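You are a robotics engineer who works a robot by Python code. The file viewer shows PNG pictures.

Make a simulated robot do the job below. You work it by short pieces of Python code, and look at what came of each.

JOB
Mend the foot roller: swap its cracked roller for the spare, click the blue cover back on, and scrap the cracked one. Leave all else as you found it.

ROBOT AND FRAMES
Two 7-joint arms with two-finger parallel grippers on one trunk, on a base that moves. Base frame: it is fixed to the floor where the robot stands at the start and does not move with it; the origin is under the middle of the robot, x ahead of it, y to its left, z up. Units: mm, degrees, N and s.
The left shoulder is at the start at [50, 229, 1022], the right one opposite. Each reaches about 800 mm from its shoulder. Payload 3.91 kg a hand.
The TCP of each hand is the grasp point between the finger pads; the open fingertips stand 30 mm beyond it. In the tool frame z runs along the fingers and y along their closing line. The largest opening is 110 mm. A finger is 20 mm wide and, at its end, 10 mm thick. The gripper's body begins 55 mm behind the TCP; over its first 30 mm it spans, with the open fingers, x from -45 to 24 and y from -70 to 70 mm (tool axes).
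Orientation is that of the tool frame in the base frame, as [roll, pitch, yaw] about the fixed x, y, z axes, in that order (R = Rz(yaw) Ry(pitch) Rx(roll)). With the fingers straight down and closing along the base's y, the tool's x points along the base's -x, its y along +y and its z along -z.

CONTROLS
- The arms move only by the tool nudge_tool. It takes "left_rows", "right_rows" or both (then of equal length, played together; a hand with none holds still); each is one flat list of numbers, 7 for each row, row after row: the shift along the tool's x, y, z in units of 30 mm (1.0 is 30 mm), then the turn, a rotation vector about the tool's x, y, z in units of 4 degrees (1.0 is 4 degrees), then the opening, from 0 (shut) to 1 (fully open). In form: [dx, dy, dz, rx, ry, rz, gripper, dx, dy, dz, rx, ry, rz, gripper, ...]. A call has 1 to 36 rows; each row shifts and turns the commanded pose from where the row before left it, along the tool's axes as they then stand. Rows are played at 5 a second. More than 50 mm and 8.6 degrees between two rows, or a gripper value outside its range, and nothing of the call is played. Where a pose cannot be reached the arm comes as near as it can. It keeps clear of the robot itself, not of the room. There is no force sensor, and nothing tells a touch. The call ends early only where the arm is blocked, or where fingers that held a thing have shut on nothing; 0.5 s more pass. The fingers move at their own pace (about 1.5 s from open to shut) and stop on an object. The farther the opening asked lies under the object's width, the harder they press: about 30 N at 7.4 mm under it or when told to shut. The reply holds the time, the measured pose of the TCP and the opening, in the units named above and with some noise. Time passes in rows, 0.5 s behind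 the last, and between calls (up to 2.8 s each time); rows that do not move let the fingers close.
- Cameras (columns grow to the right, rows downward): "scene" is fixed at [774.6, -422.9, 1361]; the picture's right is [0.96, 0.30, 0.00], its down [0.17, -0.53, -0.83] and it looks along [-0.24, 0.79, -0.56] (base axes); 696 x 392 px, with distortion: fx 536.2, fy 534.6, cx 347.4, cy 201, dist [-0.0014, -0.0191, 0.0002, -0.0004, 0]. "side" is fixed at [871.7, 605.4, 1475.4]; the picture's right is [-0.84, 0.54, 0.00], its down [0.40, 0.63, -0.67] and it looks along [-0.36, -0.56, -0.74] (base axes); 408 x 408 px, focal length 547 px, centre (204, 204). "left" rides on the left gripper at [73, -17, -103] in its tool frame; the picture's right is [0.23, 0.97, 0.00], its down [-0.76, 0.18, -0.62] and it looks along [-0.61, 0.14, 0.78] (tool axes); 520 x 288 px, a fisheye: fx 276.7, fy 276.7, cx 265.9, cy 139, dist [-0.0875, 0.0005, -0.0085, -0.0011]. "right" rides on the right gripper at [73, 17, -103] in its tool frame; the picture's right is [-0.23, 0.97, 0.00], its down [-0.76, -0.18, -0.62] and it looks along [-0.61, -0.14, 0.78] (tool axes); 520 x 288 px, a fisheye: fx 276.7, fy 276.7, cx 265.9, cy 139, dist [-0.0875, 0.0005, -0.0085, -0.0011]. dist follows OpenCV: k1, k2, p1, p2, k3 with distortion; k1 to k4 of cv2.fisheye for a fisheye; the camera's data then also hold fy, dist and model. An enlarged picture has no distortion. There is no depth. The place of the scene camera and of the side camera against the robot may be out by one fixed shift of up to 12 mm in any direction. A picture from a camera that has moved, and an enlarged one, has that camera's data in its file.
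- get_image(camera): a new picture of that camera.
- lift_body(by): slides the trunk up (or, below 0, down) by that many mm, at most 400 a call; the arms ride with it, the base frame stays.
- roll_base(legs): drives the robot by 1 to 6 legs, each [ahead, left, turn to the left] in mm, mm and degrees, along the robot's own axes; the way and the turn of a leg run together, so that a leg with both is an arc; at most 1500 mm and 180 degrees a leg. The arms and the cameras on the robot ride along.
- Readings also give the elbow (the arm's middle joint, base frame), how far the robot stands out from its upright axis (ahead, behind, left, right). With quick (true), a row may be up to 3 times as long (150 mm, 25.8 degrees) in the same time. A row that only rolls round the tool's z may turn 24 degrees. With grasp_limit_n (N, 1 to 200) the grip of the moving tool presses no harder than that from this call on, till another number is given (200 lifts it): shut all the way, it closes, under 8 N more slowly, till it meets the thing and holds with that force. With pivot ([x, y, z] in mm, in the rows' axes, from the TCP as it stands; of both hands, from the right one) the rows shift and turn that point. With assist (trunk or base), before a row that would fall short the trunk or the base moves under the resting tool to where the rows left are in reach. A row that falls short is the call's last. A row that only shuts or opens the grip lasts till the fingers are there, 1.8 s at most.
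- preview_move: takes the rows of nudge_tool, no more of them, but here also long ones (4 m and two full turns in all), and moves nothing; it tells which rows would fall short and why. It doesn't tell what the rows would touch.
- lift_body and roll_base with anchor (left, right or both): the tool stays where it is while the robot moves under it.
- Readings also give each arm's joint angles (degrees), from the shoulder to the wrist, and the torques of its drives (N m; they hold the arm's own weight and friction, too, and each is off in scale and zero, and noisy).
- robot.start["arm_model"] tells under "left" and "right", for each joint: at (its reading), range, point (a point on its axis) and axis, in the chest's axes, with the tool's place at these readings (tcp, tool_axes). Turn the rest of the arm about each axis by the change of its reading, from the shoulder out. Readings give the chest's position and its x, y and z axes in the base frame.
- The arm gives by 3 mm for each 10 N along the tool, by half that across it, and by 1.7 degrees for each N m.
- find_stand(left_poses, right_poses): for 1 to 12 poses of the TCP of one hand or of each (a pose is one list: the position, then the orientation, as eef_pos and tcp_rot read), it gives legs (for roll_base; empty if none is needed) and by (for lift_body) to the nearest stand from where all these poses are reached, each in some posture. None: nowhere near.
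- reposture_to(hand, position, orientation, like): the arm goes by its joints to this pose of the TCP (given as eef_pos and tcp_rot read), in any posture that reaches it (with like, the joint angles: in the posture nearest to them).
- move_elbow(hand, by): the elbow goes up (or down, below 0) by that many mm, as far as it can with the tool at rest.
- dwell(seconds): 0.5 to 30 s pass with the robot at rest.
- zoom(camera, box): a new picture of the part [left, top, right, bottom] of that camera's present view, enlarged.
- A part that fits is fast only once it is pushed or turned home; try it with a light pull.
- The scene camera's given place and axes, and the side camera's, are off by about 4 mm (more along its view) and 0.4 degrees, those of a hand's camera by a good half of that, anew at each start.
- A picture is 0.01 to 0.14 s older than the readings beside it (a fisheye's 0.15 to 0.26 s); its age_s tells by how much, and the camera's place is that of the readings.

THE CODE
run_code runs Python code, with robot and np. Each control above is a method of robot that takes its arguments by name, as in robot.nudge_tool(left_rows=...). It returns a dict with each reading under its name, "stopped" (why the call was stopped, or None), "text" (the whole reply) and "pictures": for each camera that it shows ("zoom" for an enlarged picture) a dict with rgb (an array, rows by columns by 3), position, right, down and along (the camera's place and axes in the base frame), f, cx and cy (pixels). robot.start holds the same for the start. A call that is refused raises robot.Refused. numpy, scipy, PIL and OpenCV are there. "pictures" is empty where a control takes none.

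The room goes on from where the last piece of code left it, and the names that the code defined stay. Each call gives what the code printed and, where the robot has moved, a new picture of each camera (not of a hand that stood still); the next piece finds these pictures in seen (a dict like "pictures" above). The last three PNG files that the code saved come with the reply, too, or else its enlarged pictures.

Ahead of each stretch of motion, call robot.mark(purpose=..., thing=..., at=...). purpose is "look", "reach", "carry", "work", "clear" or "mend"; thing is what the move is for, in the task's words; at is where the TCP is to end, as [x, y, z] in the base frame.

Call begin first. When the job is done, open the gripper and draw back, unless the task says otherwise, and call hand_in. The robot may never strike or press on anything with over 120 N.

Request:
begin()

```text
The code runs in /workdir/runs/start0.
t: 0.0
left_eef_pos: [465.9, 328.6, 1035.9]
left_tcp_rot: [180.0, 0.0, -179.9]
left_finger_gap: 110.2
left_joint angles: [110.5, 53.9, -82.0, 85.5, -78.9, 115.2, -145.0]
left_joint torques: [11.72, -2.84, 4.42, 0.17, -0.17, -0.17, -0.07]
left_elbow: [233.9, 466.4, 1094.7]
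right_eef_pos: [479.5, -106.1, 955.5]
right_tcp_rot: [-180.0, -0.1, 179.9]
right_finger_gap: 110.2
right_joint angles: [88.0, 24.4, -64.4, 88.7, -92.6, 114.7, -116.6]
right_joint torques: [13.7, -0.21, 6.15, 0.66, -0.03, 0.03, 0.06]
right_elbow: [341.8, -342.9, 1021.6]
trunk travel left (down, up): [-242.0, 261.0]
robot x, y, heading: [0.5, 0.4, 0.1]
stands out: [526.0, 295.0, 532.0, 412.0]
chest position: [0.6, -1.4, 1020.7]
chest axes: [[1.0, 0.0, 0.0], [0.0, 1.0, 0.0], [0.0, 0.0, 1.0]]
at 0 s; pictures: scene, right, left, side
```

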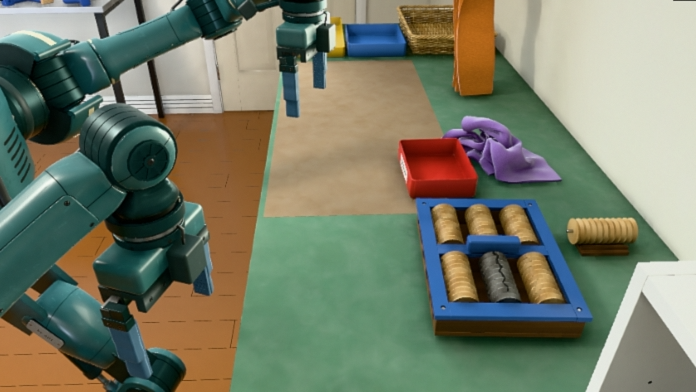

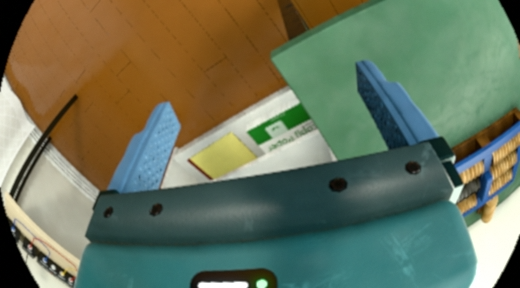

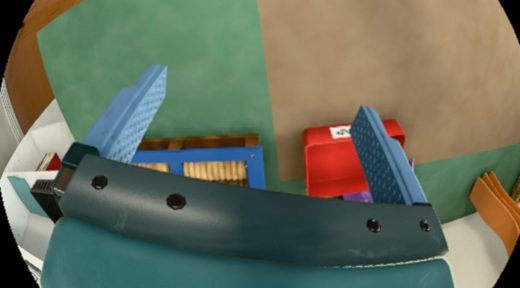

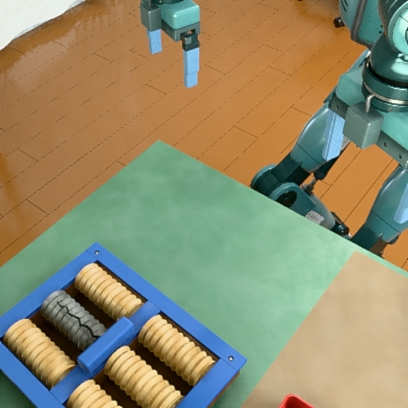

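```python
from PIL import Image
import os
print(os.getcwd())
print(robot.start.keys())
print(robot.start['arm_model'])
def save(p,name):
    Image.fromarray(p['rgb']).save(name)
z1=robot.zoom(camera='scene',box=[400,180,620,350])
print(z1['text'])
p=z1['pictures']['zoom']; print({k:(v if k!='rgb' else v.shape) for k,v in p.items()})
save(p,'z1.png')
z2=robot.zoom(camera='scene',box=[550,195,660,275]); save(z2['pictures']['zoom'],'z2.png')
z3=robot.zoom(camera='side',box=[0,230,250,408]); save(z3['pictures']['zoom'],'z3.png')
```

```text
/workdir/runs/start0
dict_keys(['stopped', 'text', 't', 'left_eef_pos', 'left_tcp_rot', 'left_finger_gap', 'left_joint angles', 'left_joint torques', 'left_elbow', 'right_eef_pos', 'right_tcp_rot', 'right_finger_gap', 'right_joint angles', 'right_joint torques', 'right_elbow', 'trunk travel left (down, up)', 'robot x, y, heading', 'stands out', 'chest position', 'chest axes', 'pictures', 'arm_model'])
{'left': {'at': [110.5, 53.88, -82.02, 85.5, -78.94, 115.16, -144.98], 'range': [[-66.0, 170.0], [-23.0, 147.0], [-147.0, 147.0], [2.0, 144.0], [-164.0, 164.0], [-115.0, 115.0], [-172.0, 172.0]], 'point': [[50.0, 164.6, 0.0], [50.0, 229.0, 0.0], [101.4, 304.1, 19.2], [235.2, 467.7, 72.2], [316.3, 435.0, 116.5], [467.6, 329.2, 203.3], [467.6, 329.2, 148.3]], 'axis': [[0.0, -1.0, 0.0], [-0.3503, 0.0, 0.9366], [-0.5522, -0.8077, -0.2065], [0.4519, -0.0819, -0.8883], [-0.7418, 0.5186, -0.4252], [0.573, 0.8196, 0.0], [0.0, 0.0001, 1.0]], 'slides': [False, False, False, False, False, False, False], 'tcp': [467.6, 329.1, 13.3], 'tool_axes': [[-1.0, -0.0011, 0.0], [-0.0011, 1.0, -0.0001], [0.0, -0.0001, -1.0]]}, 'right': {'at': [88.04, 24.38, -64.43, 88.71, -92.56, 114.7, -116.63], 'range': [[-66.0, 170.0], [-23.0, 147.0], [-147.0, 147.0], [2.0, 144.0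], [-164.0, 164.0], [-115.0, 115.0], [-172.0, 172.0]], 'point': [[50.0, -164.6, 0.0], [50.0, -229.0, 0.0], [134.7, -267.4, -2.9], [339.9, -340.5, -1.3], [397.1, -271.2, 38.0], [480.2, -105.6, 123.3], [480.2, -105.6, 68.3]], 'axis': [[0.0, -1.0, 0.0], [-0.0342, 0.0, -0.9994], [0.9103, -0.4128, -0.0312], [-0.1472, -0.3932, 0.9076], [0.4074, 0.812, 0.4179], [-0.8939, 0.4484, 0.0001], [-0.0001, 0.0001, -1.0]], 'slides': [False, False, False, False, False, False, False], 'tcp': [480.1, -105.5, -66.7], 'tool_axes': [[-1.0, 0.0001, 0.0001], [0.0001, 1.0, 0.0001], [-0.0001, 0.0001, -1.0]]}}
2.28 times; it has an f, cx and cy of its own
{'position': array([ 774.6, -422.9, 1361. ]), 'right': array([0.9554, 0.2955, 0.    ]), 'down': array([ 0.1651, -0.5339, -0.8293]), 'along': array([-0.245 ,  0.7923, -0.5588]), 'f': 1221.8, 'cx': -23.6, 'cy': 48.0, 'age_s': 0.017, 'rgb': (390, 696, 3)}
at 0 s; pictures: z1.png, z2.png, z3.png
```

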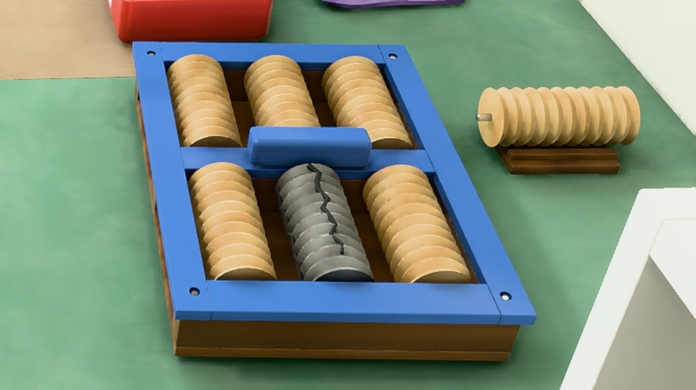

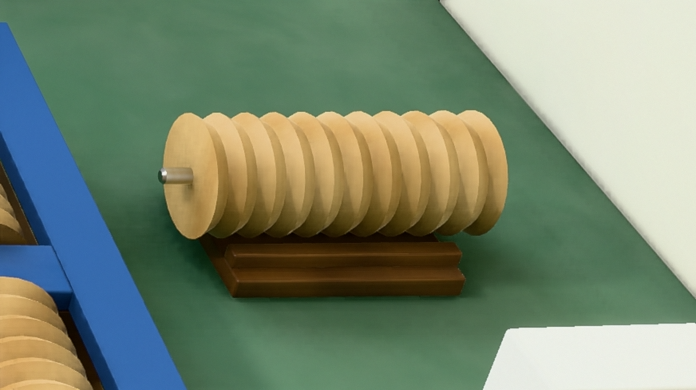

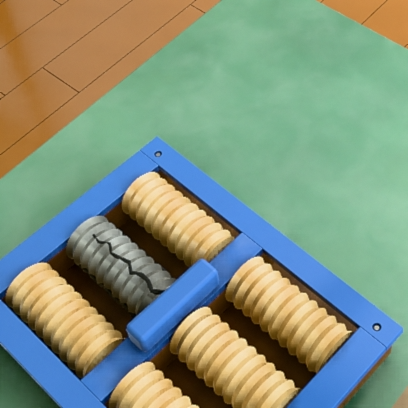

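```python
Z={}
def zoom(cam,box,name):
    z=robot.zoom(camera=cam,box=box); p=z['pictures']['zoom']; Z[name]=p; save(p,name+'.png'); print(name,z['text'],p['f'],p['cx'],p['cy'],p['rgb'].shape); return p
zoom('scene',[385,105,505,205],'bin')
zoom('left',[290,100,420,200],'binl')
zoom('scene',[440,215,550,285],'handle')
for k,p in robot.start['pictures'].items(): print(k,{a:(v if a!='rgb' else v.shape) for a,v in p.items()})
```

```text
bin 3.88 times; it has an f, cx and cy of its own 2080.2 -31.0 373.9 (390, 696, 3)
binl 3.26 times; it has an f, cx and cy of its own 901.8 -78.9 216.0 (520, 520, 3)
handle 5.54 times; it has an f, cx and cy of its own 2971.3 -470.5 -78.0 (390, 696, 3)
scene {'position': array([ 774.6, -422.9, 1361. ]), 'right': array([0.9554, 0.2955, 0.    ]), 'down': array([ 0.1651, -0.5339, -0.8293]), 'along': array([-0.245 ,  0.7923, -0.5588]), 'f': 536.2, 'cx': 347.4, 'cy': 201.0, 'fy': 534.6, 'dist': array([-0.0014, -0.0191,  0.0002, -0.0004,  0.    ]), 'model': 'radial', 'age_s': 0.017, 'rgb': (392, 696, 3)}
right {'position': array([ 407.4,  -88.2, 1058.7]), 'right': array([ 2.280e-01,  9.736e-01, -6.000e-04]), 'down': array([ 0.7624, -0.1782,  0.6221]), 'along': array([ 0.6056, -0.1422, -0.7829]), 'f': 276.7, 'cx': 265.9, 'cy': 139.0, 'fy': 276.7, 'dist': array([-0.0875,  0.0005, -0.0085, -0.0011]), 'model': 'fisheye', 'age_s': 0.212, 'rgb': (288, 520, 3)}
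left {'position': array([ 395.8,  311.7, 1137.4]), 'right': array([-2.279e-01,  9.737e-01, -3.000e-04]), 'down': array([0.7616, 0.1784, 0.6231]), 'along': array([ 0.6068,  0.1417, -0.7821]), 'f': 276.7, 'cx': 265.9, 'cy': 139.0, 'fy': 276.7, 'dist': array([-0.0875,  0.0005, -0.0085, -0.0011]), 'model': 'fisheye', 'age_s': 0.205, 'rgb': (288, 520, 3)}
side {'position': array([ 871.7,  605.4, 1475.4]), 'right': array([-0.8422,  0.5391,  0.    ]), 'down': array([ 0.4016,  0.6274, -0.6672]), 'along': array([-0.3597, -0.5619, -0.7449]), 'f': 546.7, 'cx': 204.0, 'cy': 204.0, 'age_s': 0.049, 'rgb': (408, 408, 3)}
at 0 s; pictures: bin.png, binl.png, handle.png
```

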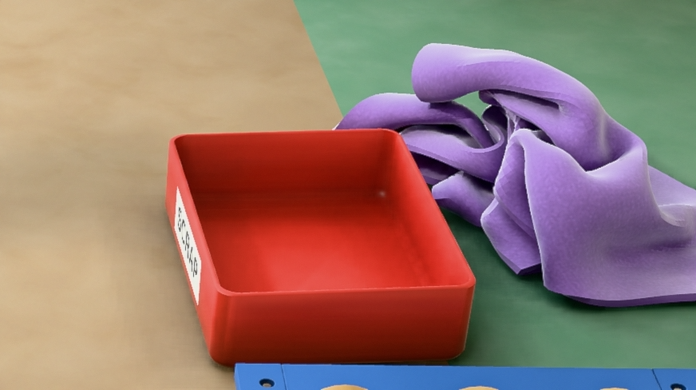

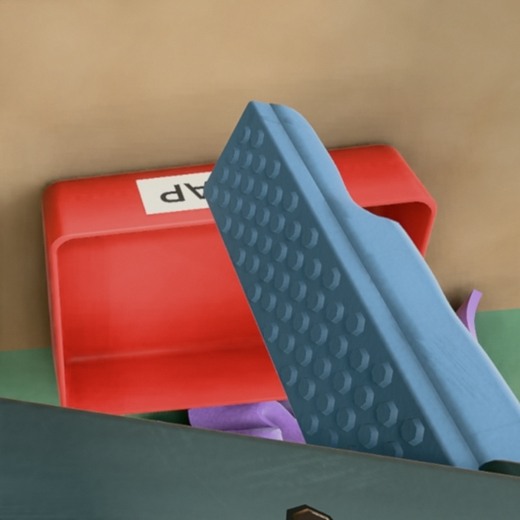

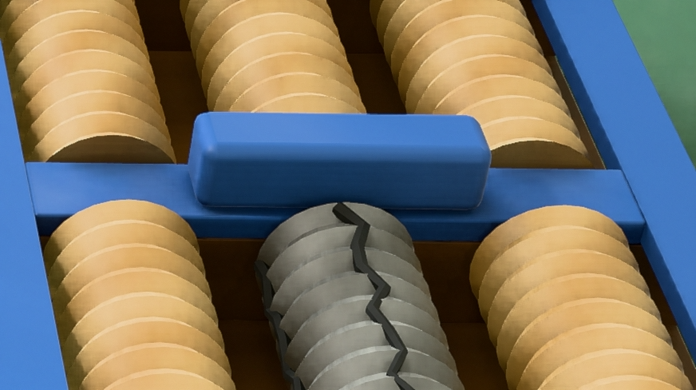

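```python
zoom('side',[60,295,160,395],'s_handle')
zoom('side',[60,230,140,310],'s_c1')
zoom('side',[180,325,260,405],'s_c2')
```

```text
s_handle 4.08 times; it has an f, cx and cy of its own 2230.6 587.5 -371.3 (408, 408, 3)
s_c1 5.10 times; it has an f, cx and cy of its own 2788.3 734.4 -132.6 (408, 408, 3)
s_c2 5.10 times; it has an f, cx and cy of its own 2788.3 122.4 -617.1 (408, 408, 3)
at 0 s; pictures: s_handle.png, s_c1.png, s_c2.png
```

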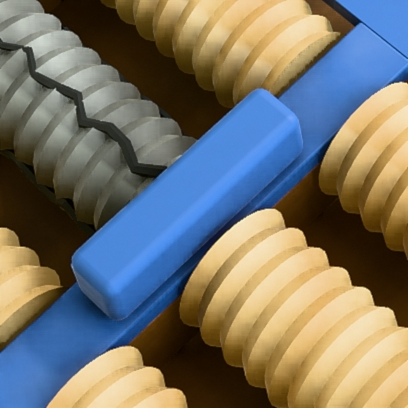

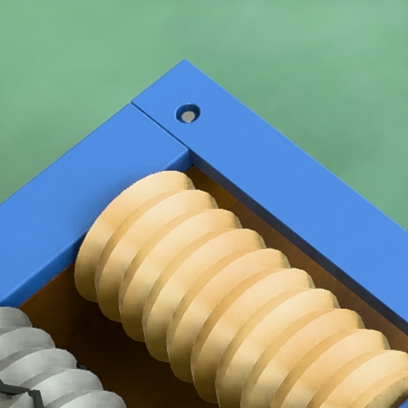

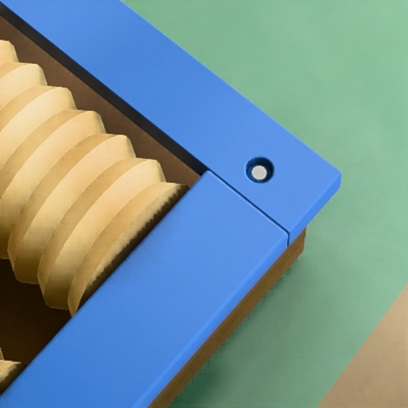

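```python
zoom('scene',[410,180,550,250],'far')
zoom('scene',[420,280,520,345],'nearl')
zoom('scene',[510,280,610,345],'nearr')
```

```text
far 4.97 times; it has an f, cx and cy of its own 2662.6 -311.1 125.1 (390, 696, 3)
nearl 5.96 times; it has an f, cx and cy of its own 3198.4 -383.9 -472.9 (390, 696, 3)
nearr 5.95 times; it has an f, cx and cy of its own 3190.3 -919.6 -471.7 (390, 696, 3)
at 0 s; pictures: far.png, nearl.png, nearr.png
```

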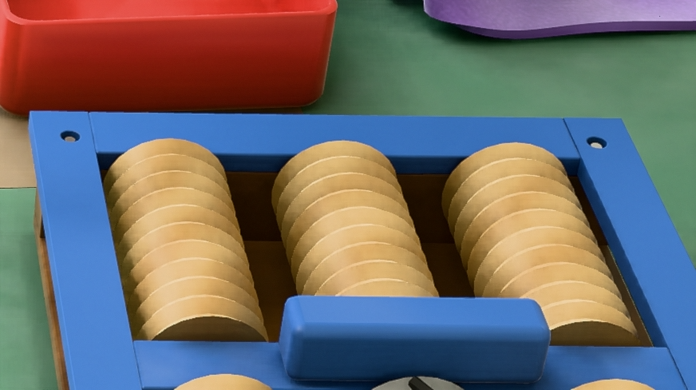

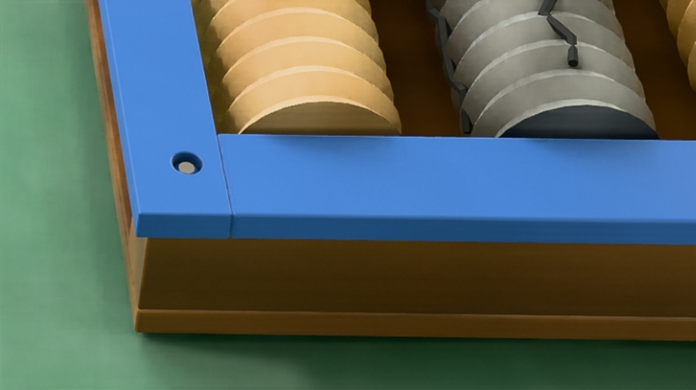

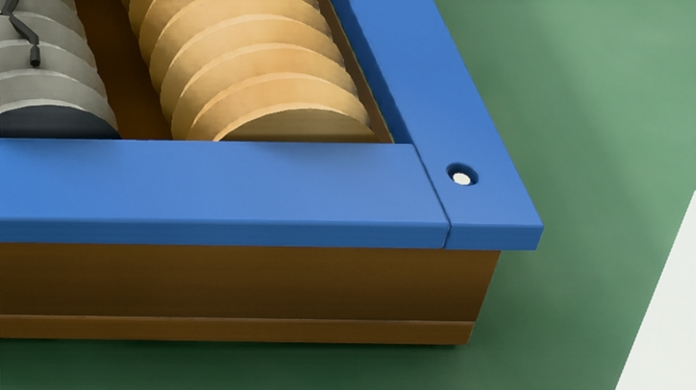

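```python
import cv2
from scipy.spatial.transform import Rotation as Rot
np.set_printoptions(precision=1,suppress=True)
def axes(p):
    M=np.array([p['right'],p['down'],p['along']],float)
    U,_,Vt=np.linalg.svd(M); return U@Vt
def ray(p,uv):
    fx=p['f']; fy=p.get('fy',fx)
    K=np.array([[fx,0,p['cx']],[0,fy,p['cy']],[0,0,1.]])
    pt=np.array([[uv]],float)
    m=p.get('model')
    if m=='fisheye': n=cv2.fisheye.undistortPoints(pt,K,np.array(p['dist'],float))[0,0]
    elif m=='radial': n=cv2.undistortPoints(pt,K,np.array(p['dist'],float))[0,0]
    else: n=np.array([(uv[0]-p['cx'])/fx,(uv[1]-p['cy'])/fy])
    d=axes(p).T@np.array([n[0],n[1],1.]); return np.array(p['position'],float),d/np.linalg.norm(d)
def proj(p,X):
    X=np.atleast_2d(np.array(X,float)); c=(X-p['position'])@axes(p).T
    fx=p['f']; fy=p.get('fy',fx)
    K=np.array([[fx,0,p['cx']],[0,fy,p['cy']],[0,0,1.]])
    m=p.get('model')
    if m=='fisheye': return cv2.fisheye.projectPoints(c[None],np.zeros(3),np.zeros(3),K,np.array(p['dist'],float))[0][0]
    d=np.array(p['dist'],float) if m=='radial' else np.zeros(5)
    return cv2.projectPoints(c,np.zeros(3),np.zeros(3),K,d)[0][:,0]
def tri(*obs):
    A=np.zeros((3,3));b=np.zeros(3);rs=[]
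    for p,uv in obs:
        o,d=ray(p,uv);M=np.eye(3)-np.outer(d,d);A+=M;b+=M@o;rs.append((o,M))
    X=np.linalg.solve(A,b); return X,[round(float(np.linalg.norm(M@(X-o))),1) for o,M in rs]
def onz(p,uv,z):
    o,d=ray(p,uv); return o+d*(z-o[2])/d[2]
S=robot.start['pictures']
print('holeNL',tri((Z['nearl'],(186,163)),(Z['s_c1'],(188,113))))
print('cornNL',tri((Z['nearl'],(137,214)),(Z['s_c1'],(184,59))))
print('holeFL',tri((Z['far'],(69.5,135.5)),(Z['s_c2'],(260,170))))
print('cornFL',tri((Z['far'],(30,111)),(Z['s_c2'],(341,174))))
print('mat corner',tri((S['scene'],(264,216.5)),(S['side'],(355,251))))
print('holeFL w left',tri((Z['far'],(69.5,135.5)),(Z['s_c2'],(260,170)),(S['left'],(252,156))))
zoom('left',[200,120,290,200],'l_c')
zoom('right',[440,100,520,230],'r_c')
zoom('scene',[270,40,340,125],'s_lf')
```

```text
holeNL (array([744.2, 116. , 833.1]), [0.2, 0.2])
cornNL (array([736.4,  97.2, 832.7]), [0.5, 0.5])
holeFL (array([673.4, 358.9, 833.1]), [0.1, 0.1])
cornFL (array([657.1, 370.4, 832.9]), [0.1, 0.1])
mat corner (array([392.1, 297. , 786.6]), [0.6, 0.6])
holeFL w left (array([672.4, 357.1, 831.3]), [2.8, 1.1, 3.2])
l_c 5.54 times; it has an f, cx and cy of its own 1533.8 382.7 136.9 (520, 520, 3)
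r_c 1.61 times; it has an f, cx and cy of its own 445.2 -343.5 162.7 (520, 520, 3)
s_lf 4.56 times; it has an f, cx and cy of its own 2447.1 541.5 737.2 (390, 696, 3)
at 0 s; pictures: l_c.png, r_c.png, s_lf.png
```

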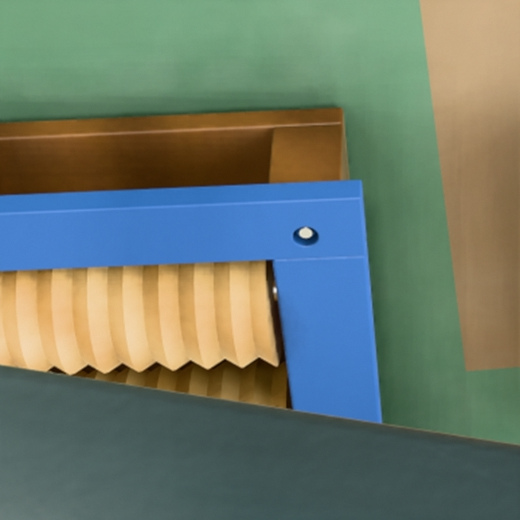

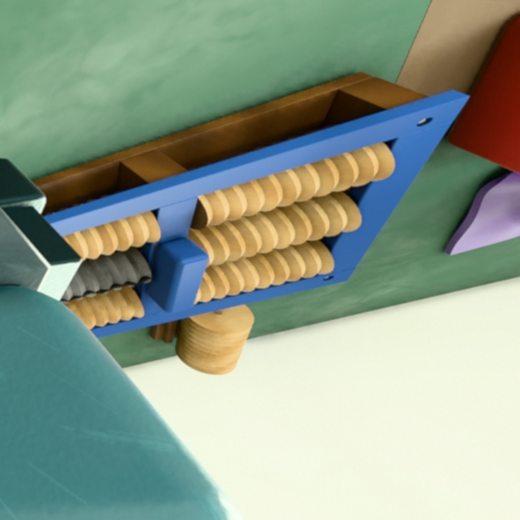

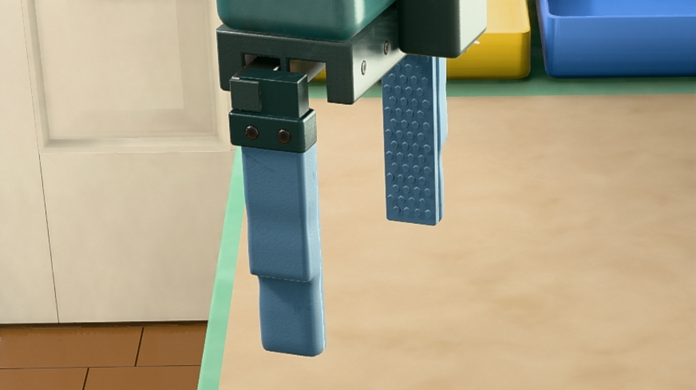

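```python
g=robot.get_image(camera='scene'); print(g.keys(), g['text'])
zoom('scene',[90,300,190,392],'s_rf1')
zoom('scene',[170,240,240,310],'s_rf2')
zoom('side',[135,15,215,95],'d_rf')
```

```text
dict_keys(['stopped', 'text', 'taken', 'pictures']) taken
s_rf1 4.20 times; it has an f, cx and cy of its own 2253.8 1220.8 -417.5 (390, 696, 3)
s_rf2 5.55 times; it has an f, cx and cy of its own 2974.8 1138.0 -217.0 (390, 696, 3)
d_rf 5.10 times; it has an f, cx and cy of its own 2788.3 351.9 963.9 (408, 408, 3)
at 0 s; pictures: s_rf1.png, s_rf2.png, d_rf.png
```

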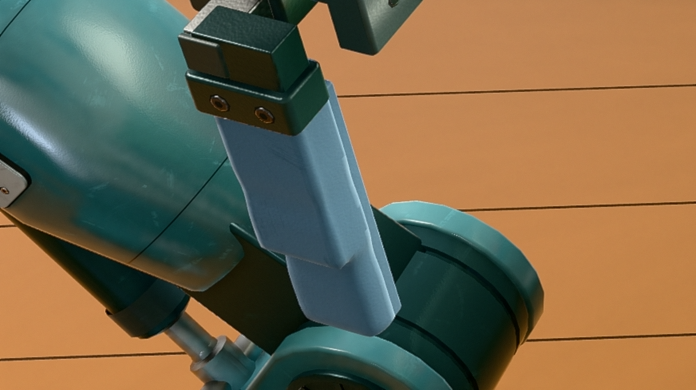

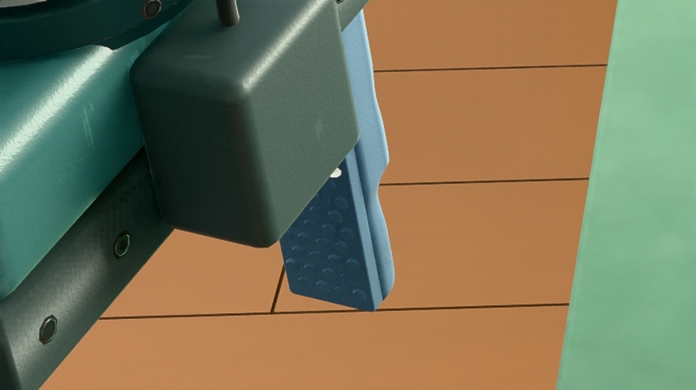

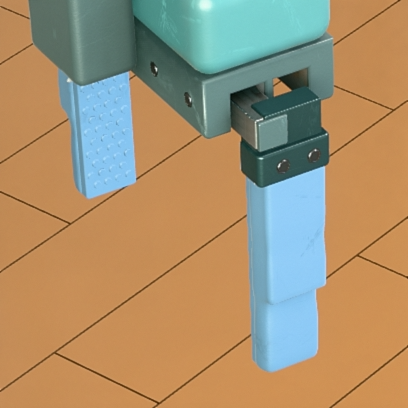

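```python
obs=[(Z['s_rf2'],(291,293),(470,-50.8,925.3)),(Z['s_rf2'],(373,311),(490,-50.8,925.3)),
(Z['d_rf'],(86,199),(490,-160.8,925.3)),(Z['d_rf'],(136,183),(470,-160.8,925.3)),
(Z['s_lf'],(387,220),(457.5,383.5,1005)),(Z['s_lf'],(436,225),(477.5,383.5,1005))]
A=np.zeros((3,3));b=np.zeros(3)
for p,uv,X in obs:
    o,d=ray(p,uv);M=np.eye(3)-np.outer(d,d); e=M@(np.array(X)-o); print(proj(p,X),uv,e); A+=M;b+=e
off=np.linalg.solve(A,b);print('off',off)
zc=833
H={'NL':onz(Z['nearl'],(186,163),zc),'NR':onz(Z['nearr'],(462.5,174),zc),'FL':onz(Z['far'],(69.5,135.5),zc),'FR':onz(Z['far'],(596.5,142.5),zc)}
C={'NL':onz(Z['nearl'],(137,214),zc),'NR':onz(Z['nearr'],(543,225),zc),'FL':onz(Z['far'],(30,111),zc),'FR':onz(Z['far'],(622,119),zc)}
print(H,C)
for D in (H,C):
    c=sum(D.values())/4; u=(D['NR']-D['NL']+D['FR']-D['FL'])/2; v=(D['FL']-D['NL']+D['FR']-D['NR'])/2
    print(c,np.linalg.norm(u),np.degrees(np.arctan2(u[1],u[0])),np.linalg.norm(v),np.degrees(np.arctan2(v[1],v[0]))-90)
print('hand cams FL hole',tri((Z['l_c'],(306,236)),(Z['r_c'],(424.5,122))), 'corner',tri((Z['l_c'],(362,197)),(Z['r_c'],(469,96))))
print(onz(Z['l_c'],(306,236),833),onz(Z['r_c'],(424.5,122),833))
zoom('side',[310,100,408,230],'d_lf')
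```

```text
[[259.2 328.4]] (291, 293) [-3.7 -7.6 -4.1]
[[345.6 349. ]] (373, 311) [-2.9 -7.4 -4.6]
[[ 90.6 202.4]] (86, 199) [-1.1  1.3 -1.1]
[[140.2 185.3]] (136, 183) [-1.1  1.1 -0.7]
[[368.6 235.7]] (387, 220) [-5.9 -4.5 -5.2]
[[419.  241.8]] (436, 225) [-5.3 -4.3 -5.6]
off [-4.7 -5.8 -5.5]
{'NL': array([744. , 116.1, 833. ]), 'NR': array([921.6, 167.3, 833. ]), 'FL': array([673.3, 359.1, 833. ]), 'FR': array([851.1, 409.5, 833. ])} {'NL': array([735.9,  97.1, 833. ]), 'NR': array([938. , 155.9, 833. ]), 'FL': array([657. , 370.4, 833. ]), 'FR': array([859.4, 427.6, 833. ])}
[797.5 263.  833. ] 184.78357635645895 15.949499642663058 252.65576610841515 16.223362638479202
[797.6 262.7 833. ] 210.39890740228262 16.008359804029652 283.6215757959977 16.132776839603252
hand cams FL hole (array([676.2, 356.4, 820.3]), [3.6, 3.6]) corner (array([659.6, 368.5, 819.6]), [3.4, 3.4])
[669.6 354.6 833. ] [656.9 328.9 833. ]
d_lf 3.14 times; it has an f, cx and cy of its own 1715.9 -232.2 326.4 (408, 408, 3)
at 0 s; pictures: d_lf.png
```

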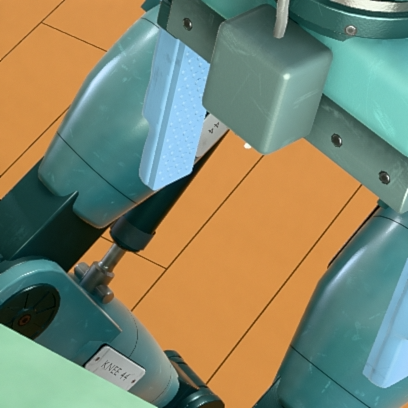

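```python
th=np.radians(16.1); U=np.array([np.cos(th),np.sin(th),0]); V=np.array([-np.sin(th),np.cos(th),0]); W=np.array([0,0,1.])
B=np.array([U,V,W])
def uv(X): return B@np.array(X,float)
def xy(q): return B.T@np.array(q,float)
zt=786
for n,p,px in [('tcorner',S['side'],(159,140)),('edge',S['side'],(408,274)),('edge2',S['side'],(0,267)),('edge s',S['scene'],(231,391)),('edge s',S['scene'],(279,80)),('back',S['scene'],(678,259)),('back',S['scene'],(500,50)),
  ('baseNL',Z['nearl'],(134,332)),('baseNR',Z['nearr'],(469,345)),('standNL',Z['z2'] if 'z2' in Z else z2['pictures']['zoom'],(233,297)),('standNR',z2['pictures']['zoom'],(462,295)),
  ('binNL',Z['bin'],(214,363)),('binNR',Z['bin'],(463,357)),('matR',Z['bin'],(295,0))]:
    X=onz(p,px,zt)+off; print(n,X,uv(X))
Z['z2']=z2['pictures']['zoom']
print('cover',uv(sum(H.values())/4+off))
zoom('side',[230,0,408,270],'robot1')
zoom('scene',[0,0,330,392],'robot2')
zoom('left',[0,90,130,288],'shelf')
```

```text
tcorner [ 518.2 -103.2  780.5] [ 469.3 -242.8  780.5]
edge [350.1 366.8 780.5] [438.1 255.3 780.5]
edge2 [867.7  20.1 780.5] [ 839.3 -221.3  780.5]
edge s [504.7 -66.1 780.5] [ 466.6 -203.5  780.5]
edge s [143.5 927.9 780.5] [395.2 851.7 780.5]
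back [1092.8  383.7  780.5] [1156.4   65.6  780.5]
back [ 735.4 1393.   780.5] [1092.9 1134.4  780.5]
baseNL [733.4 100.  780.5] [ 732.4 -107.3  780.5]
baseNR [928.8 156.1 780.5] [ 935.7 -107.6  780.5]
standNL [939.4 344.4 780.5] [998.   70.4 780.5]
standNR [1014.8  368.8  780.5] [1077.2   72.9  780.5]
binNL [631.6 431.9 780.5] [726.6 239.8 780.5]
binNR [749.6 474.1 780.5] [851.7 247.6 780.5]
matR [594.5 882.7 780.5] [816.  683.2 780.5]
cover [833.   27.2 827.5]
robot1 1.51 times; it has an f, cx and cy of its own 826.2 99.7 308.3 (408, 408, 3)
robot2 0.98 times; it has an f, cx and cy of its own 527.9 357.0 199.8 (390, 696, 3)
shelf 0.44 times; it has an f, cx and cy of its own 121.3 259.8 259.8 (520, 520, 3)
at 0 s; pictures: robot1.png, robot2.png, shelf.png
```

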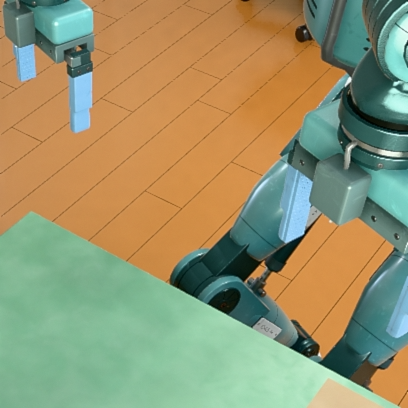

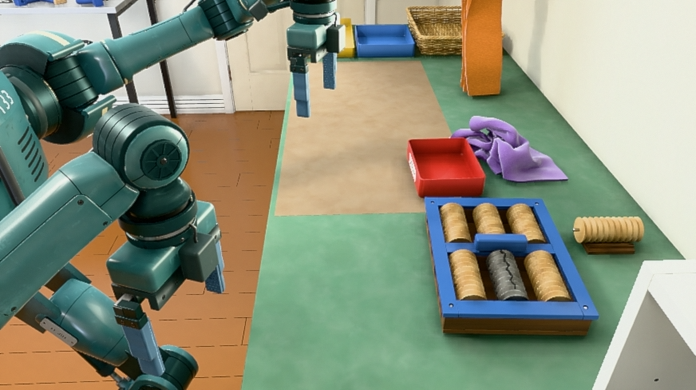

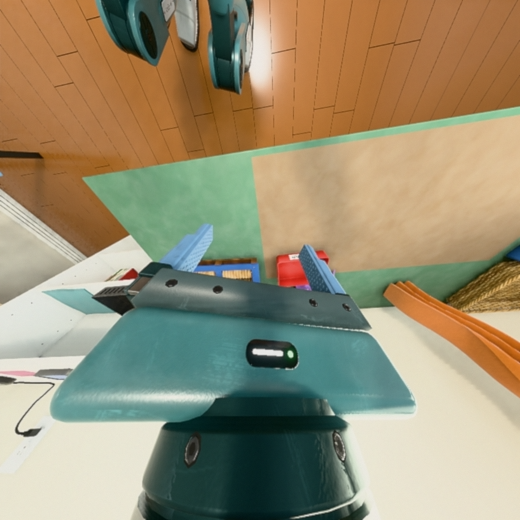

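```python
zoom('side',[290,0,408,140],'robot1')
zoom('scene',[0,170,200,392],'robot2')
zoom('right',[200,0,380,110],'leg')
```

```text
robot1 2.91 times; it has an f, cx and cy of its own 1593.3 -186.5 594.5 (408, 408, 3)
robot2 1.74 times; it has an f, cx and cy of its own 932.7 630.8 54.3 (390, 696, 3)
leg 2.39 times; it has an f, cx and cy of its own 660.9 182.2 500.4 (520, 520, 3)
at 0 s; pictures: robot1.png, robot2.png, leg.png
```

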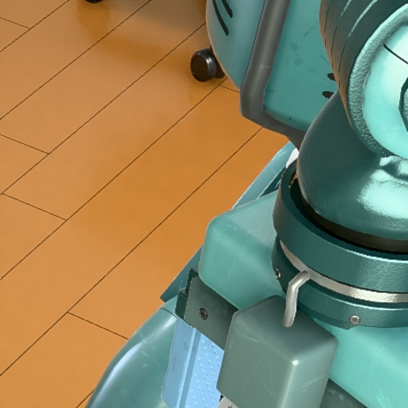

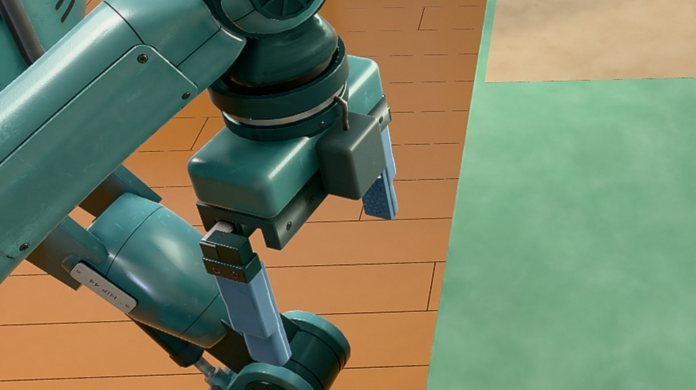

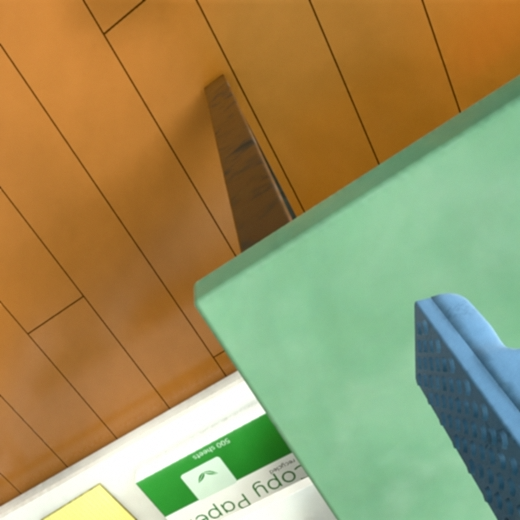

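```python
def onplane(p,px,n,c):
    o,d=ray(p,px); n=np.array(n,float); return o+d*(c-o@n)/(d@n)
X=onz(Z['leg'],(215,82),0); print('leg foot',X,uv(X))
X=onz(Z['leg'],(197,299),780); print('corner',X,uv(X))
print('under',onplane(Z['leg'],(194,283),[1,0,0],X[0]))
for y in (60,100,140): print('lknee',onplane(S['scene'],(185,372),[0,1,0],y),'thigh',onplane(Z['robot2'],(160,200),[0,1,0],y))
for y in (-100,0,60,100): print('torso',onplane(Z['robot2'],(45,55),[0,1,0],y),onplane(Z['robot1'],(208,30),[0,1,0],y),onplane(Z['robot1'],(242,112),[0,1,0],y))
print('lknee',tri((S['scene'],(185,372)),(Z['shelf'],(233,93))))
print('rknee',tri((S['side'],(260,190)),(Z['shelf'],(153,65))))
zoom('scene',[0,20,130,240],'robot3')
zoom('left',[0,0,260,150],'lw')
zoom('right',[0,0,400,200],'rw')
```

```text
leg foot [528.2 -71.2   0. ] [ 487.7 -214.9    0. ]
corner [ 515.8 -107.2  780. ] [ 465.9 -246.   780. ]
under [ 515.8 -108.2  760.3]
lknee [337.3  60.  612.7] thigh [169.4  60.  767.1]
lknee [301.1 100.  550.7] thigh [119.3 100.  717.9]
lknee [264.9 140.  488.8] thigh [ 69.2 140.  668.8]
torso [ 324.6 -100.  1063.1] [ 101.5 -100.   924.1] [  49.  -100.   844.4]
torso [185.3   0.  970.8] [ 210.7    0.  1002.3] [165.6   0.  933.9]
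torso [101.6  60.  915.4] [ 276.2   60.  1049.2] [235.6  60.  987.6]
torso [ 45.9 100.  878.5] [ 319.8  100.  1080.4] [ 282.3  100.  1023.3]
lknee (array([230.1, 175.6, 433. ]), [2.1, 2.1])
rknee (array([249.6, -79.1, 486.1]), [22.9, 22.9])
robot3 1.76 times; it has an f, cx and cy of its own 941.4 636.7 320.6 (390, 696, 3)
lw 0.84 times; it has an f, cx and cy of its own 233.7 501.1 501.1 (520, 520, 3)
rw 0.44 times; it has an f, cx and cy of its own 121.3 259.8 259.8 (520, 520, 3)
at 0 s; pictures: robot3.png, lw.png, rw.png
```

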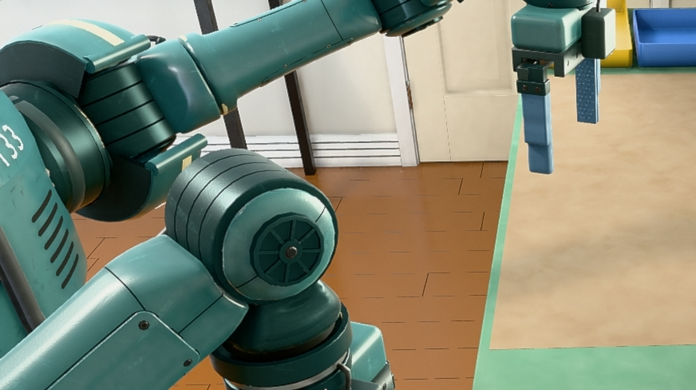

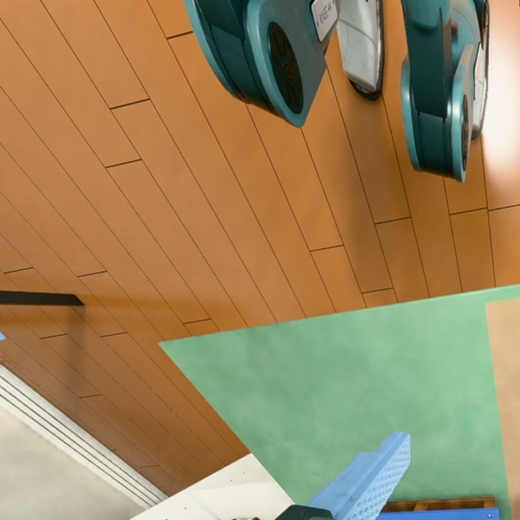

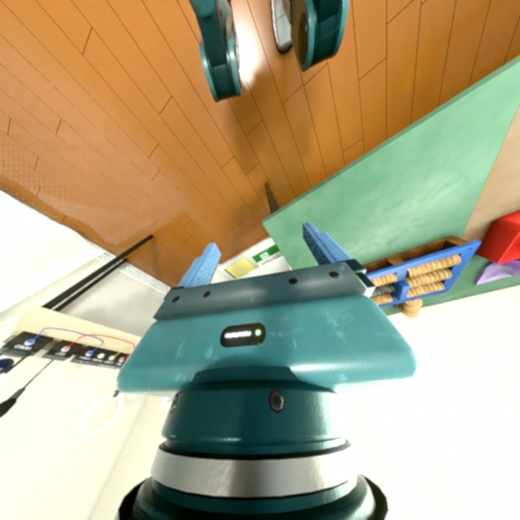

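```python
from scipy.optimize import least_squares
C0=sum(H.values())/4   # apparent cover-top centre
def loc(X): return B@(np.array(X)-C0)
def glob(q): return C0+np.atleast_2d(np.array(q,float))@B
def circ(c,R,axis='v',n=360):
    t=np.linspace(0,2*np.pi,n); c=np.array(c,float)
    if axis=='v': return c+np.c_[R*np.cos(t),0*t,R*np.sin(t)]
    return c+np.c_[0*t,R*np.cos(t),R*np.sin(t)]
def dist_curve(p,X,pts):
    q=proj(p,X); out=[]
    for a in pts:
        d=np.linalg.norm(q-a,axis=1); out.append(d.min())
    return out
def res(x):
    R,h,pit,v0,v1=x; r=[]
    r+=dist_curve(Z['nearl'],glob(circ((-pit,-v0,h),R,n=2000)),[(318,101),(260,114),(380,117),(238,133)])
    r+=dist_curve(Z['nearl'],glob(circ((0,-v0,h),R,n=2000)),[(575,105),(520,117),(640,123),(497,137)])
    r+=dist_curve(Z['nearr'],glob(circ((pit,-v0,h),R,n=2000)),[(290,108),(214,140),(375,141)])
    r+=dist_curve(Z['handle'],glob(circ((-pit,-v1,h),R,n=2000)),[(120,200),(55,232),(190,225)])
    r+=dist_curve(Z['handle'],glob(circ((pit,-v1,h),R,n=2000)),[(560,205),(470,270),(620,232)])
    r+=dist_curve(Z['s_c1'],glob(circ((-pit,-v0,h),R,n=2000)),[(172,171),(75,270),(110,200)])
    r+=dist_curve(Z['s_handle'],glob(circ((0,v1,h),R,n=2000)),[(268,209),(180,308),(213,248)])
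    return r
s=least_squares(res,[22,-12,58,110,14]);print(s.x,np.array(res(s.x)))
print('handle top corners', loc(tri((Z['handle'],(200,115)),(Z['s_handle'],(296,119)))[0]), loc(tri((Z['handle'],(472,118)),(Z['s_handle'],(112,295)))[0]),
 loc(tri((Z['handle'],(208,148)),(Z['s_handle'],(260,90)))[0]), loc(tri((Z['handle'],(486,151)),(Z['s_handle'],(74,260)))[0]))
for z in (810,815,820,825,830):
    a=onz(Z['z2'],(192,176),z); b=onz(Z['z2'],(475,173),z); c=onz(Z['z2'],(162,176),z)
    d=(a-Z['z2']['position'])@axes(Z['z2'])[2]
    print(z,loc(a),loc(b),loc(c),'dia',126*d/Z['z2']['f'])
def overlay(p,curves,name,scale=1):
    im=cv2.resize(p['rgb'],None,fx=scale,fy=scale,interpolation=cv2.INTER_CUBIC).copy()
    for X in curves:
        q=(proj(p,X)+0.5)*scale-0.5
        cv2.polylines(im,[np.round(q*16).astype(np.int32)],False,(255,0,0),1,cv2.LINE_AA,4)
    Image.fromarray(im).save(name)
R,h,pit,v0,v1=s.x
cur=[glob(circ((i*pit,v,h),R)) for i in(-1,0,1) for v in(-v0,-v1,v0,v1)]
Z['z1']=z1['pictures']['zoom'];Z['z3']=z3['pictures']['zoom']
overlay(Z['z1'],cur,'o1.png',2);overlay(Z['z3'],cur,'o2.png',2)
```

```text
[ 21.6 -13.5  59.2 114.   14.8] [0.2 3.1 1.8 1.4 0.6 2.5 2.9 0.6 0.1 0.8 1.5 0.1 0.1 0.8 0.1 1.3 0.9 1.1
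 1.3 2.8 0.6 1.9 0.5]
handle top corners [-37.6   8.1  20.2] [38.4  9.2 19.3] [-37.6  -7.6  20.6] [38.5 -7.2 20.5]
810 [157.5  80.1 -23. ] [257.5  83.8 -23. ] [147.   79.9 -23. ] dia 44.19086941914778
815 [154.2  73.5 -18. ] [253.2  77.1 -18. ] [143.7  73.3 -18. ] dia 43.789863344563855
820 [150.8  66.8 -13. ] [249.   70.4 -13. ] [140.5  66.6 -13. ] dia 43.388857269979944
825 [147.4  60.2  -8. ] [244.7  63.7  -8. ] [137.2  60.   -8. ] dia 42.987851195396026
830 [144.1  53.5  -3. ] [240.4  57.   -3. ] [134.   53.3  -3. ] dia 42.58684512081211
at 0 s; pictures: o1.png, o2.png
```

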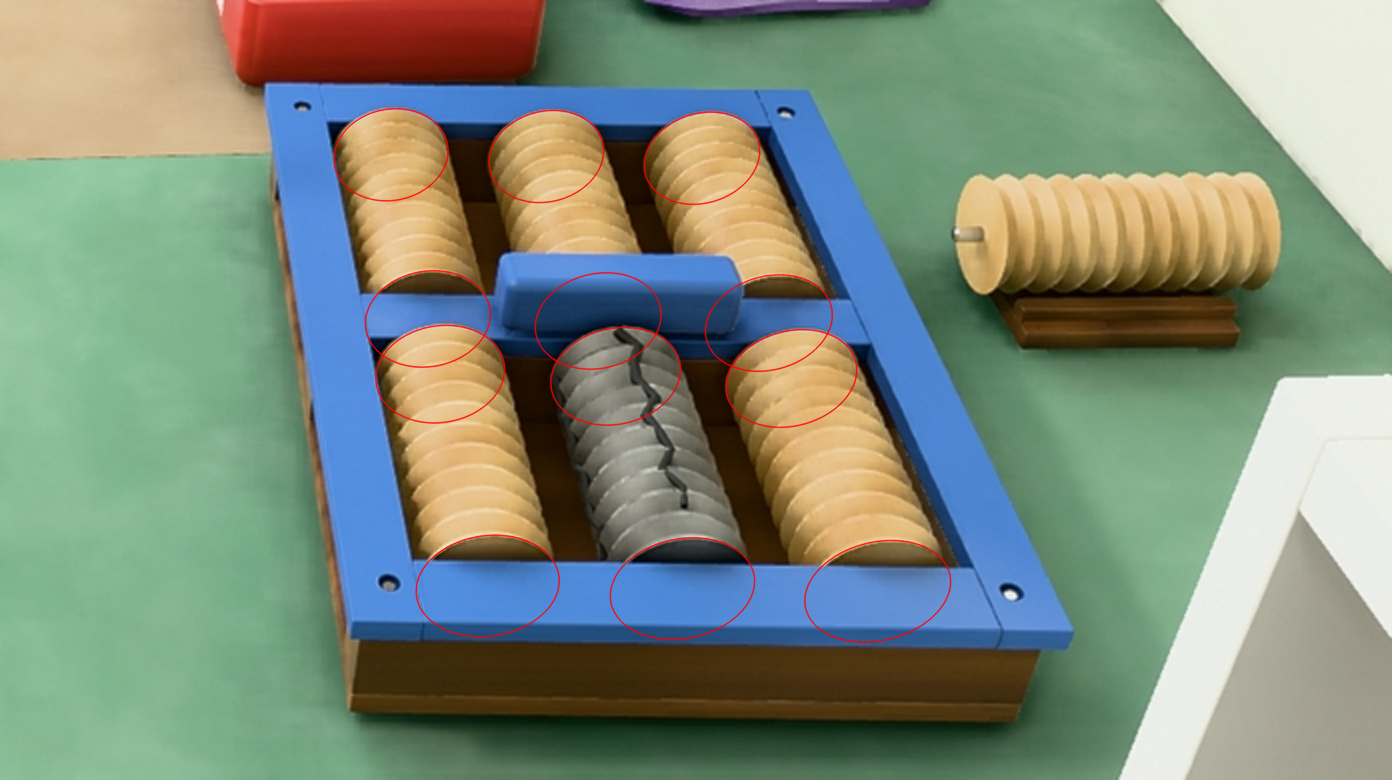

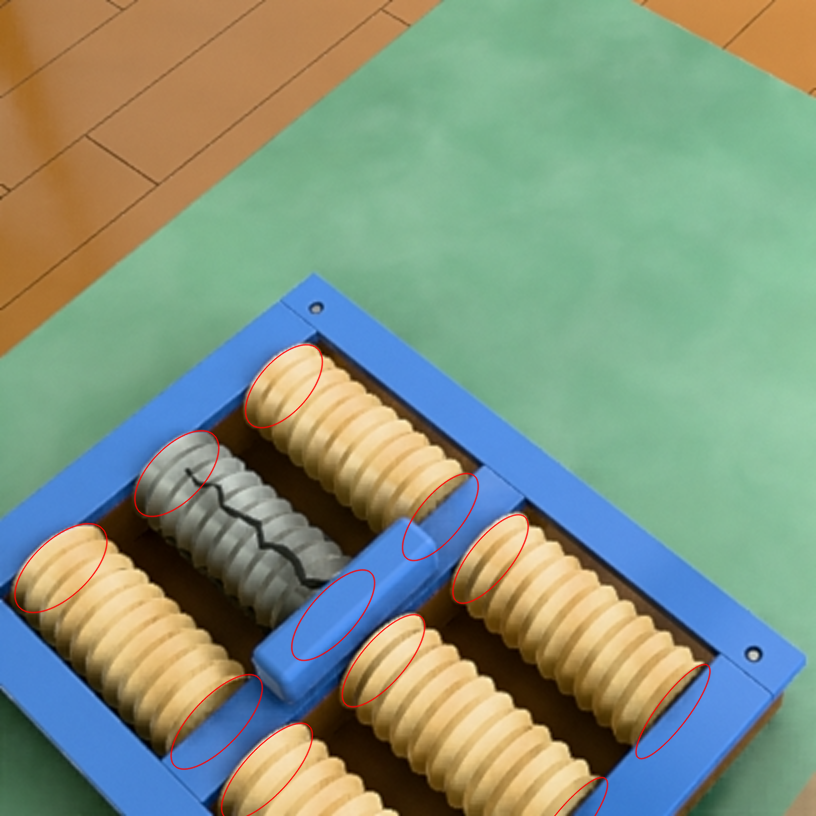

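```python
cur=[np.c_[np.full(20,x),np.linspace(-150,150,20),np.full(20,770)]-off for x in (100,150,200)]
overlay(S['scene'],cur,'o1.png',2);overlay(S['side'],cur,'o2.png',2)
AM=robot.start['arm_model']
def fk(hand,q):
    m=AM[hand]; Rm=np.eye(3); t=np.zeros(3); pts=[]
    for i in range(7):
        a=np.array(m['axis'][i]);a/=np.linalg.norm(a);p=np.array(m['point'][i])
        pts.append(Rm@p+t)
        Ri=Rot.from_rotvec(a*np.radians(q[i]-m['at'][i])).as_matrix()
        t=t+Rm@(p-Ri@p); Rm=Rm@Ri
    return Rm@np.array(m['tcp'])+t, Rm@np.array(m['tool_axes']).T, pts
def toolR(head,tilt):
    # tool x heading 'head' (deg); tilt>0: fingers point toward the heading (camera on top)
    return (Rot.from_euler('z',head,degrees=True)*Rot.from_euler('y',-tilt,degrees=True)*Rot.from_euler('x',180,degrees=True)).as_matrix()
def ik(hand,P,Rt,stand,q0=None,cz=1021):
    m=AM[hand]; Rc=Rot.from_euler('z',stand[2],degrees=True).as_matrix()
    Pc=Rc.T@(np.array(P)-[stand[0],stand[1],cz]); Rr=Rc.T@Rt
    lo,hi=np.array(m['range']).T
    q0=np.clip(np.array(m['at'] if q0 is None else q0,float),lo+1,hi-1)
    def f(q):
        p,r,_=fk(hand,q); return np.r_[p-Pc,300*Rot.from_matrix(r@Rr.T).as_rotvec(),0.01*(q-q0)]
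    s=least_squares(f,q0,bounds=(lo,hi)); 
    wr=Pc-190*Rr[:,2]
    return s.x,round(float(np.linalg.norm(s.fun[:6])),1),round(float(np.linalg.norm(wr-np.array(m['point'][1]))))
print([round(float(np.linalg.norm(fk('left',[110,53,-82,e,0,0,0])[2][5]-[50,229,0]))) for e in (2,10,20,30,40,50)])
for u0,v0_,hd in [(250,30,16),(270,30,16),(270,30,8),(270,40,0)]:
    st=[*xy([u0,v0_,0])[:2],hd]; print('stand',u0,v0_,hd,np.array(st))
    for n,hand,P,head,tilt,q0 in [('handle','right',(833,27,860),196,0,None),('handle','right',(833,27,860),196,-20,None),('crack','left',(833,-37,835),-74,0,None),('crack','left',(833,-37,835),-74,25,None),('crack','left',(833,-37,835),-74,40,None),('spare','left',(1020,97,828),18,40,[80,0,-80,30,-80,50,0]),('spare','left',(1020,97,828),18,50,[80,0,-80,30,-80,50,0])]:
        print('  ',n,head,tilt,*ik(hand,xy(P),toolR(head,tilt),st,q0))
```

```text
[611, 611, 608, 600, 587, 570]
stand 250 30 16 [231.9  98.2  16. ]
   handle 196 0 [  86.9   -2.1  -74.5   44.3 -103.5   98.6 -135. ] 0.0 580
   handle 196 -20 [  84.2    8.   -77.4   70.8 -116.9   89.3 -119.9] 0.0 520
   crack -74 0 [ 90.7 -20.6 -91.5  16.9 -88.2  90.1 -52.5] 0.0 609
   crack -74 25 [ 86.4   1.2 -85.1  47.3 -78.   73.4 -46.6] 0.0 575
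   crack -74 40 [ 82.3   8.4 -82.9  53.9 -69.1  63.2 -52.3] 0.0 562
   spare 18 40 [  86.   -11.7 -101.4    7.5  -98.2   47.4   28.9] 9.7 622
   spare 18 50 [  85.8   -2.8 -101.6   27.4 -119.1   42.1   51.3] 0.0 602
stand 270 30 16 [251.1 103.7  16. ]
   handle 196 0 [  85.5    1.6  -74.    54.  -103.2  100.1 -129.4] 0.0 562
   handle 196 -20 [  83.4    9.9  -77.    76.9 -117.3   91.3 -116.3] 0.0 503
   crack -74 0 [ 90.8 -12.  -91.1  36.5 -88.5  89.9 -41.6] 0.0 592
   crack -74 25 [ 86.2   5.  -85.6  56.5 -79.3  72.  -41.1] 0.0 556
   crack -74 40 [ 82.3  11.8 -84.1  62.2 -70.4  60.8 -47.5] 0.0 543
   spare 18 40 [  87.7   -3.  -100.4   26.6 -107.4   50.7   41.9] 0.0 603
   spare 18 50 [  84.8    4.3  -95.7   42.5 -130.8   48.2   59.4] 0.0 583
stand 270 30 8 [251.1 103.7   8. ]
   handle 196 0 [  88.2  -14.2  -75.5   35.4 -103.3   97.2 -139.5] 0.0 593
   handle 196 -20 [  85.1   -2.1  -78.9   65.9 -116.1   87.7 -122.1] 0.0 534
   crack -74 0 [ 90.6   4.2 -90.3  54.7 -89.4  90.1 -31.5] 0.0 560
   crack -74 25 [ 85.8  19.  -85.5  69.6 -81.2  70.4 -33.8] 0.0 524
   crack -74 40 [ 82.6  25.6 -85.4  74.3 -71.8  57.1 -41.1] 0.0 510
   spare 18 40 [  87.6   16.4  -95.8   49.7 -119.5   56.6   54.7] 0.0 570
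   spare 18 50 [  81.2   20.4  -87.4   59.  -140.6   56.3   64.3] 0.0 551
stand 270 40 0 [248.3 113.3   0. ]
   handle 196 0 [  93.4  -23.   -90.    27.8  -87.5   90.5 -145.2] 15.6 620
   handle 196 -20 [  86.5  -12.8  -80.    55.1 -114.5   84.1 -129.1] 0.0 559
   crack -74 0 [ 90.2  16.5 -89.7  66.2 -90.   90.5 -24.3] 0.0 533
   crack -74 25 [ 85.4  30.7 -85.3  79.3 -83.1  69.2 -27.6] 0.0 495
   crack -74 40 [ 82.9  37.5 -86.5  83.7 -73.7  54.  -35.3] 0.0 481
   spare 18 40 [  85.2   30.6  -90.5   63.1 -126.5   62.2   60.6] 0.0 541
   spare 18 50 [  77.7   33.1  -82.1   70.5 -145.2   62.1   67.5] 0.0 521
at 0 s; pictures: o1.png, o2.png
```

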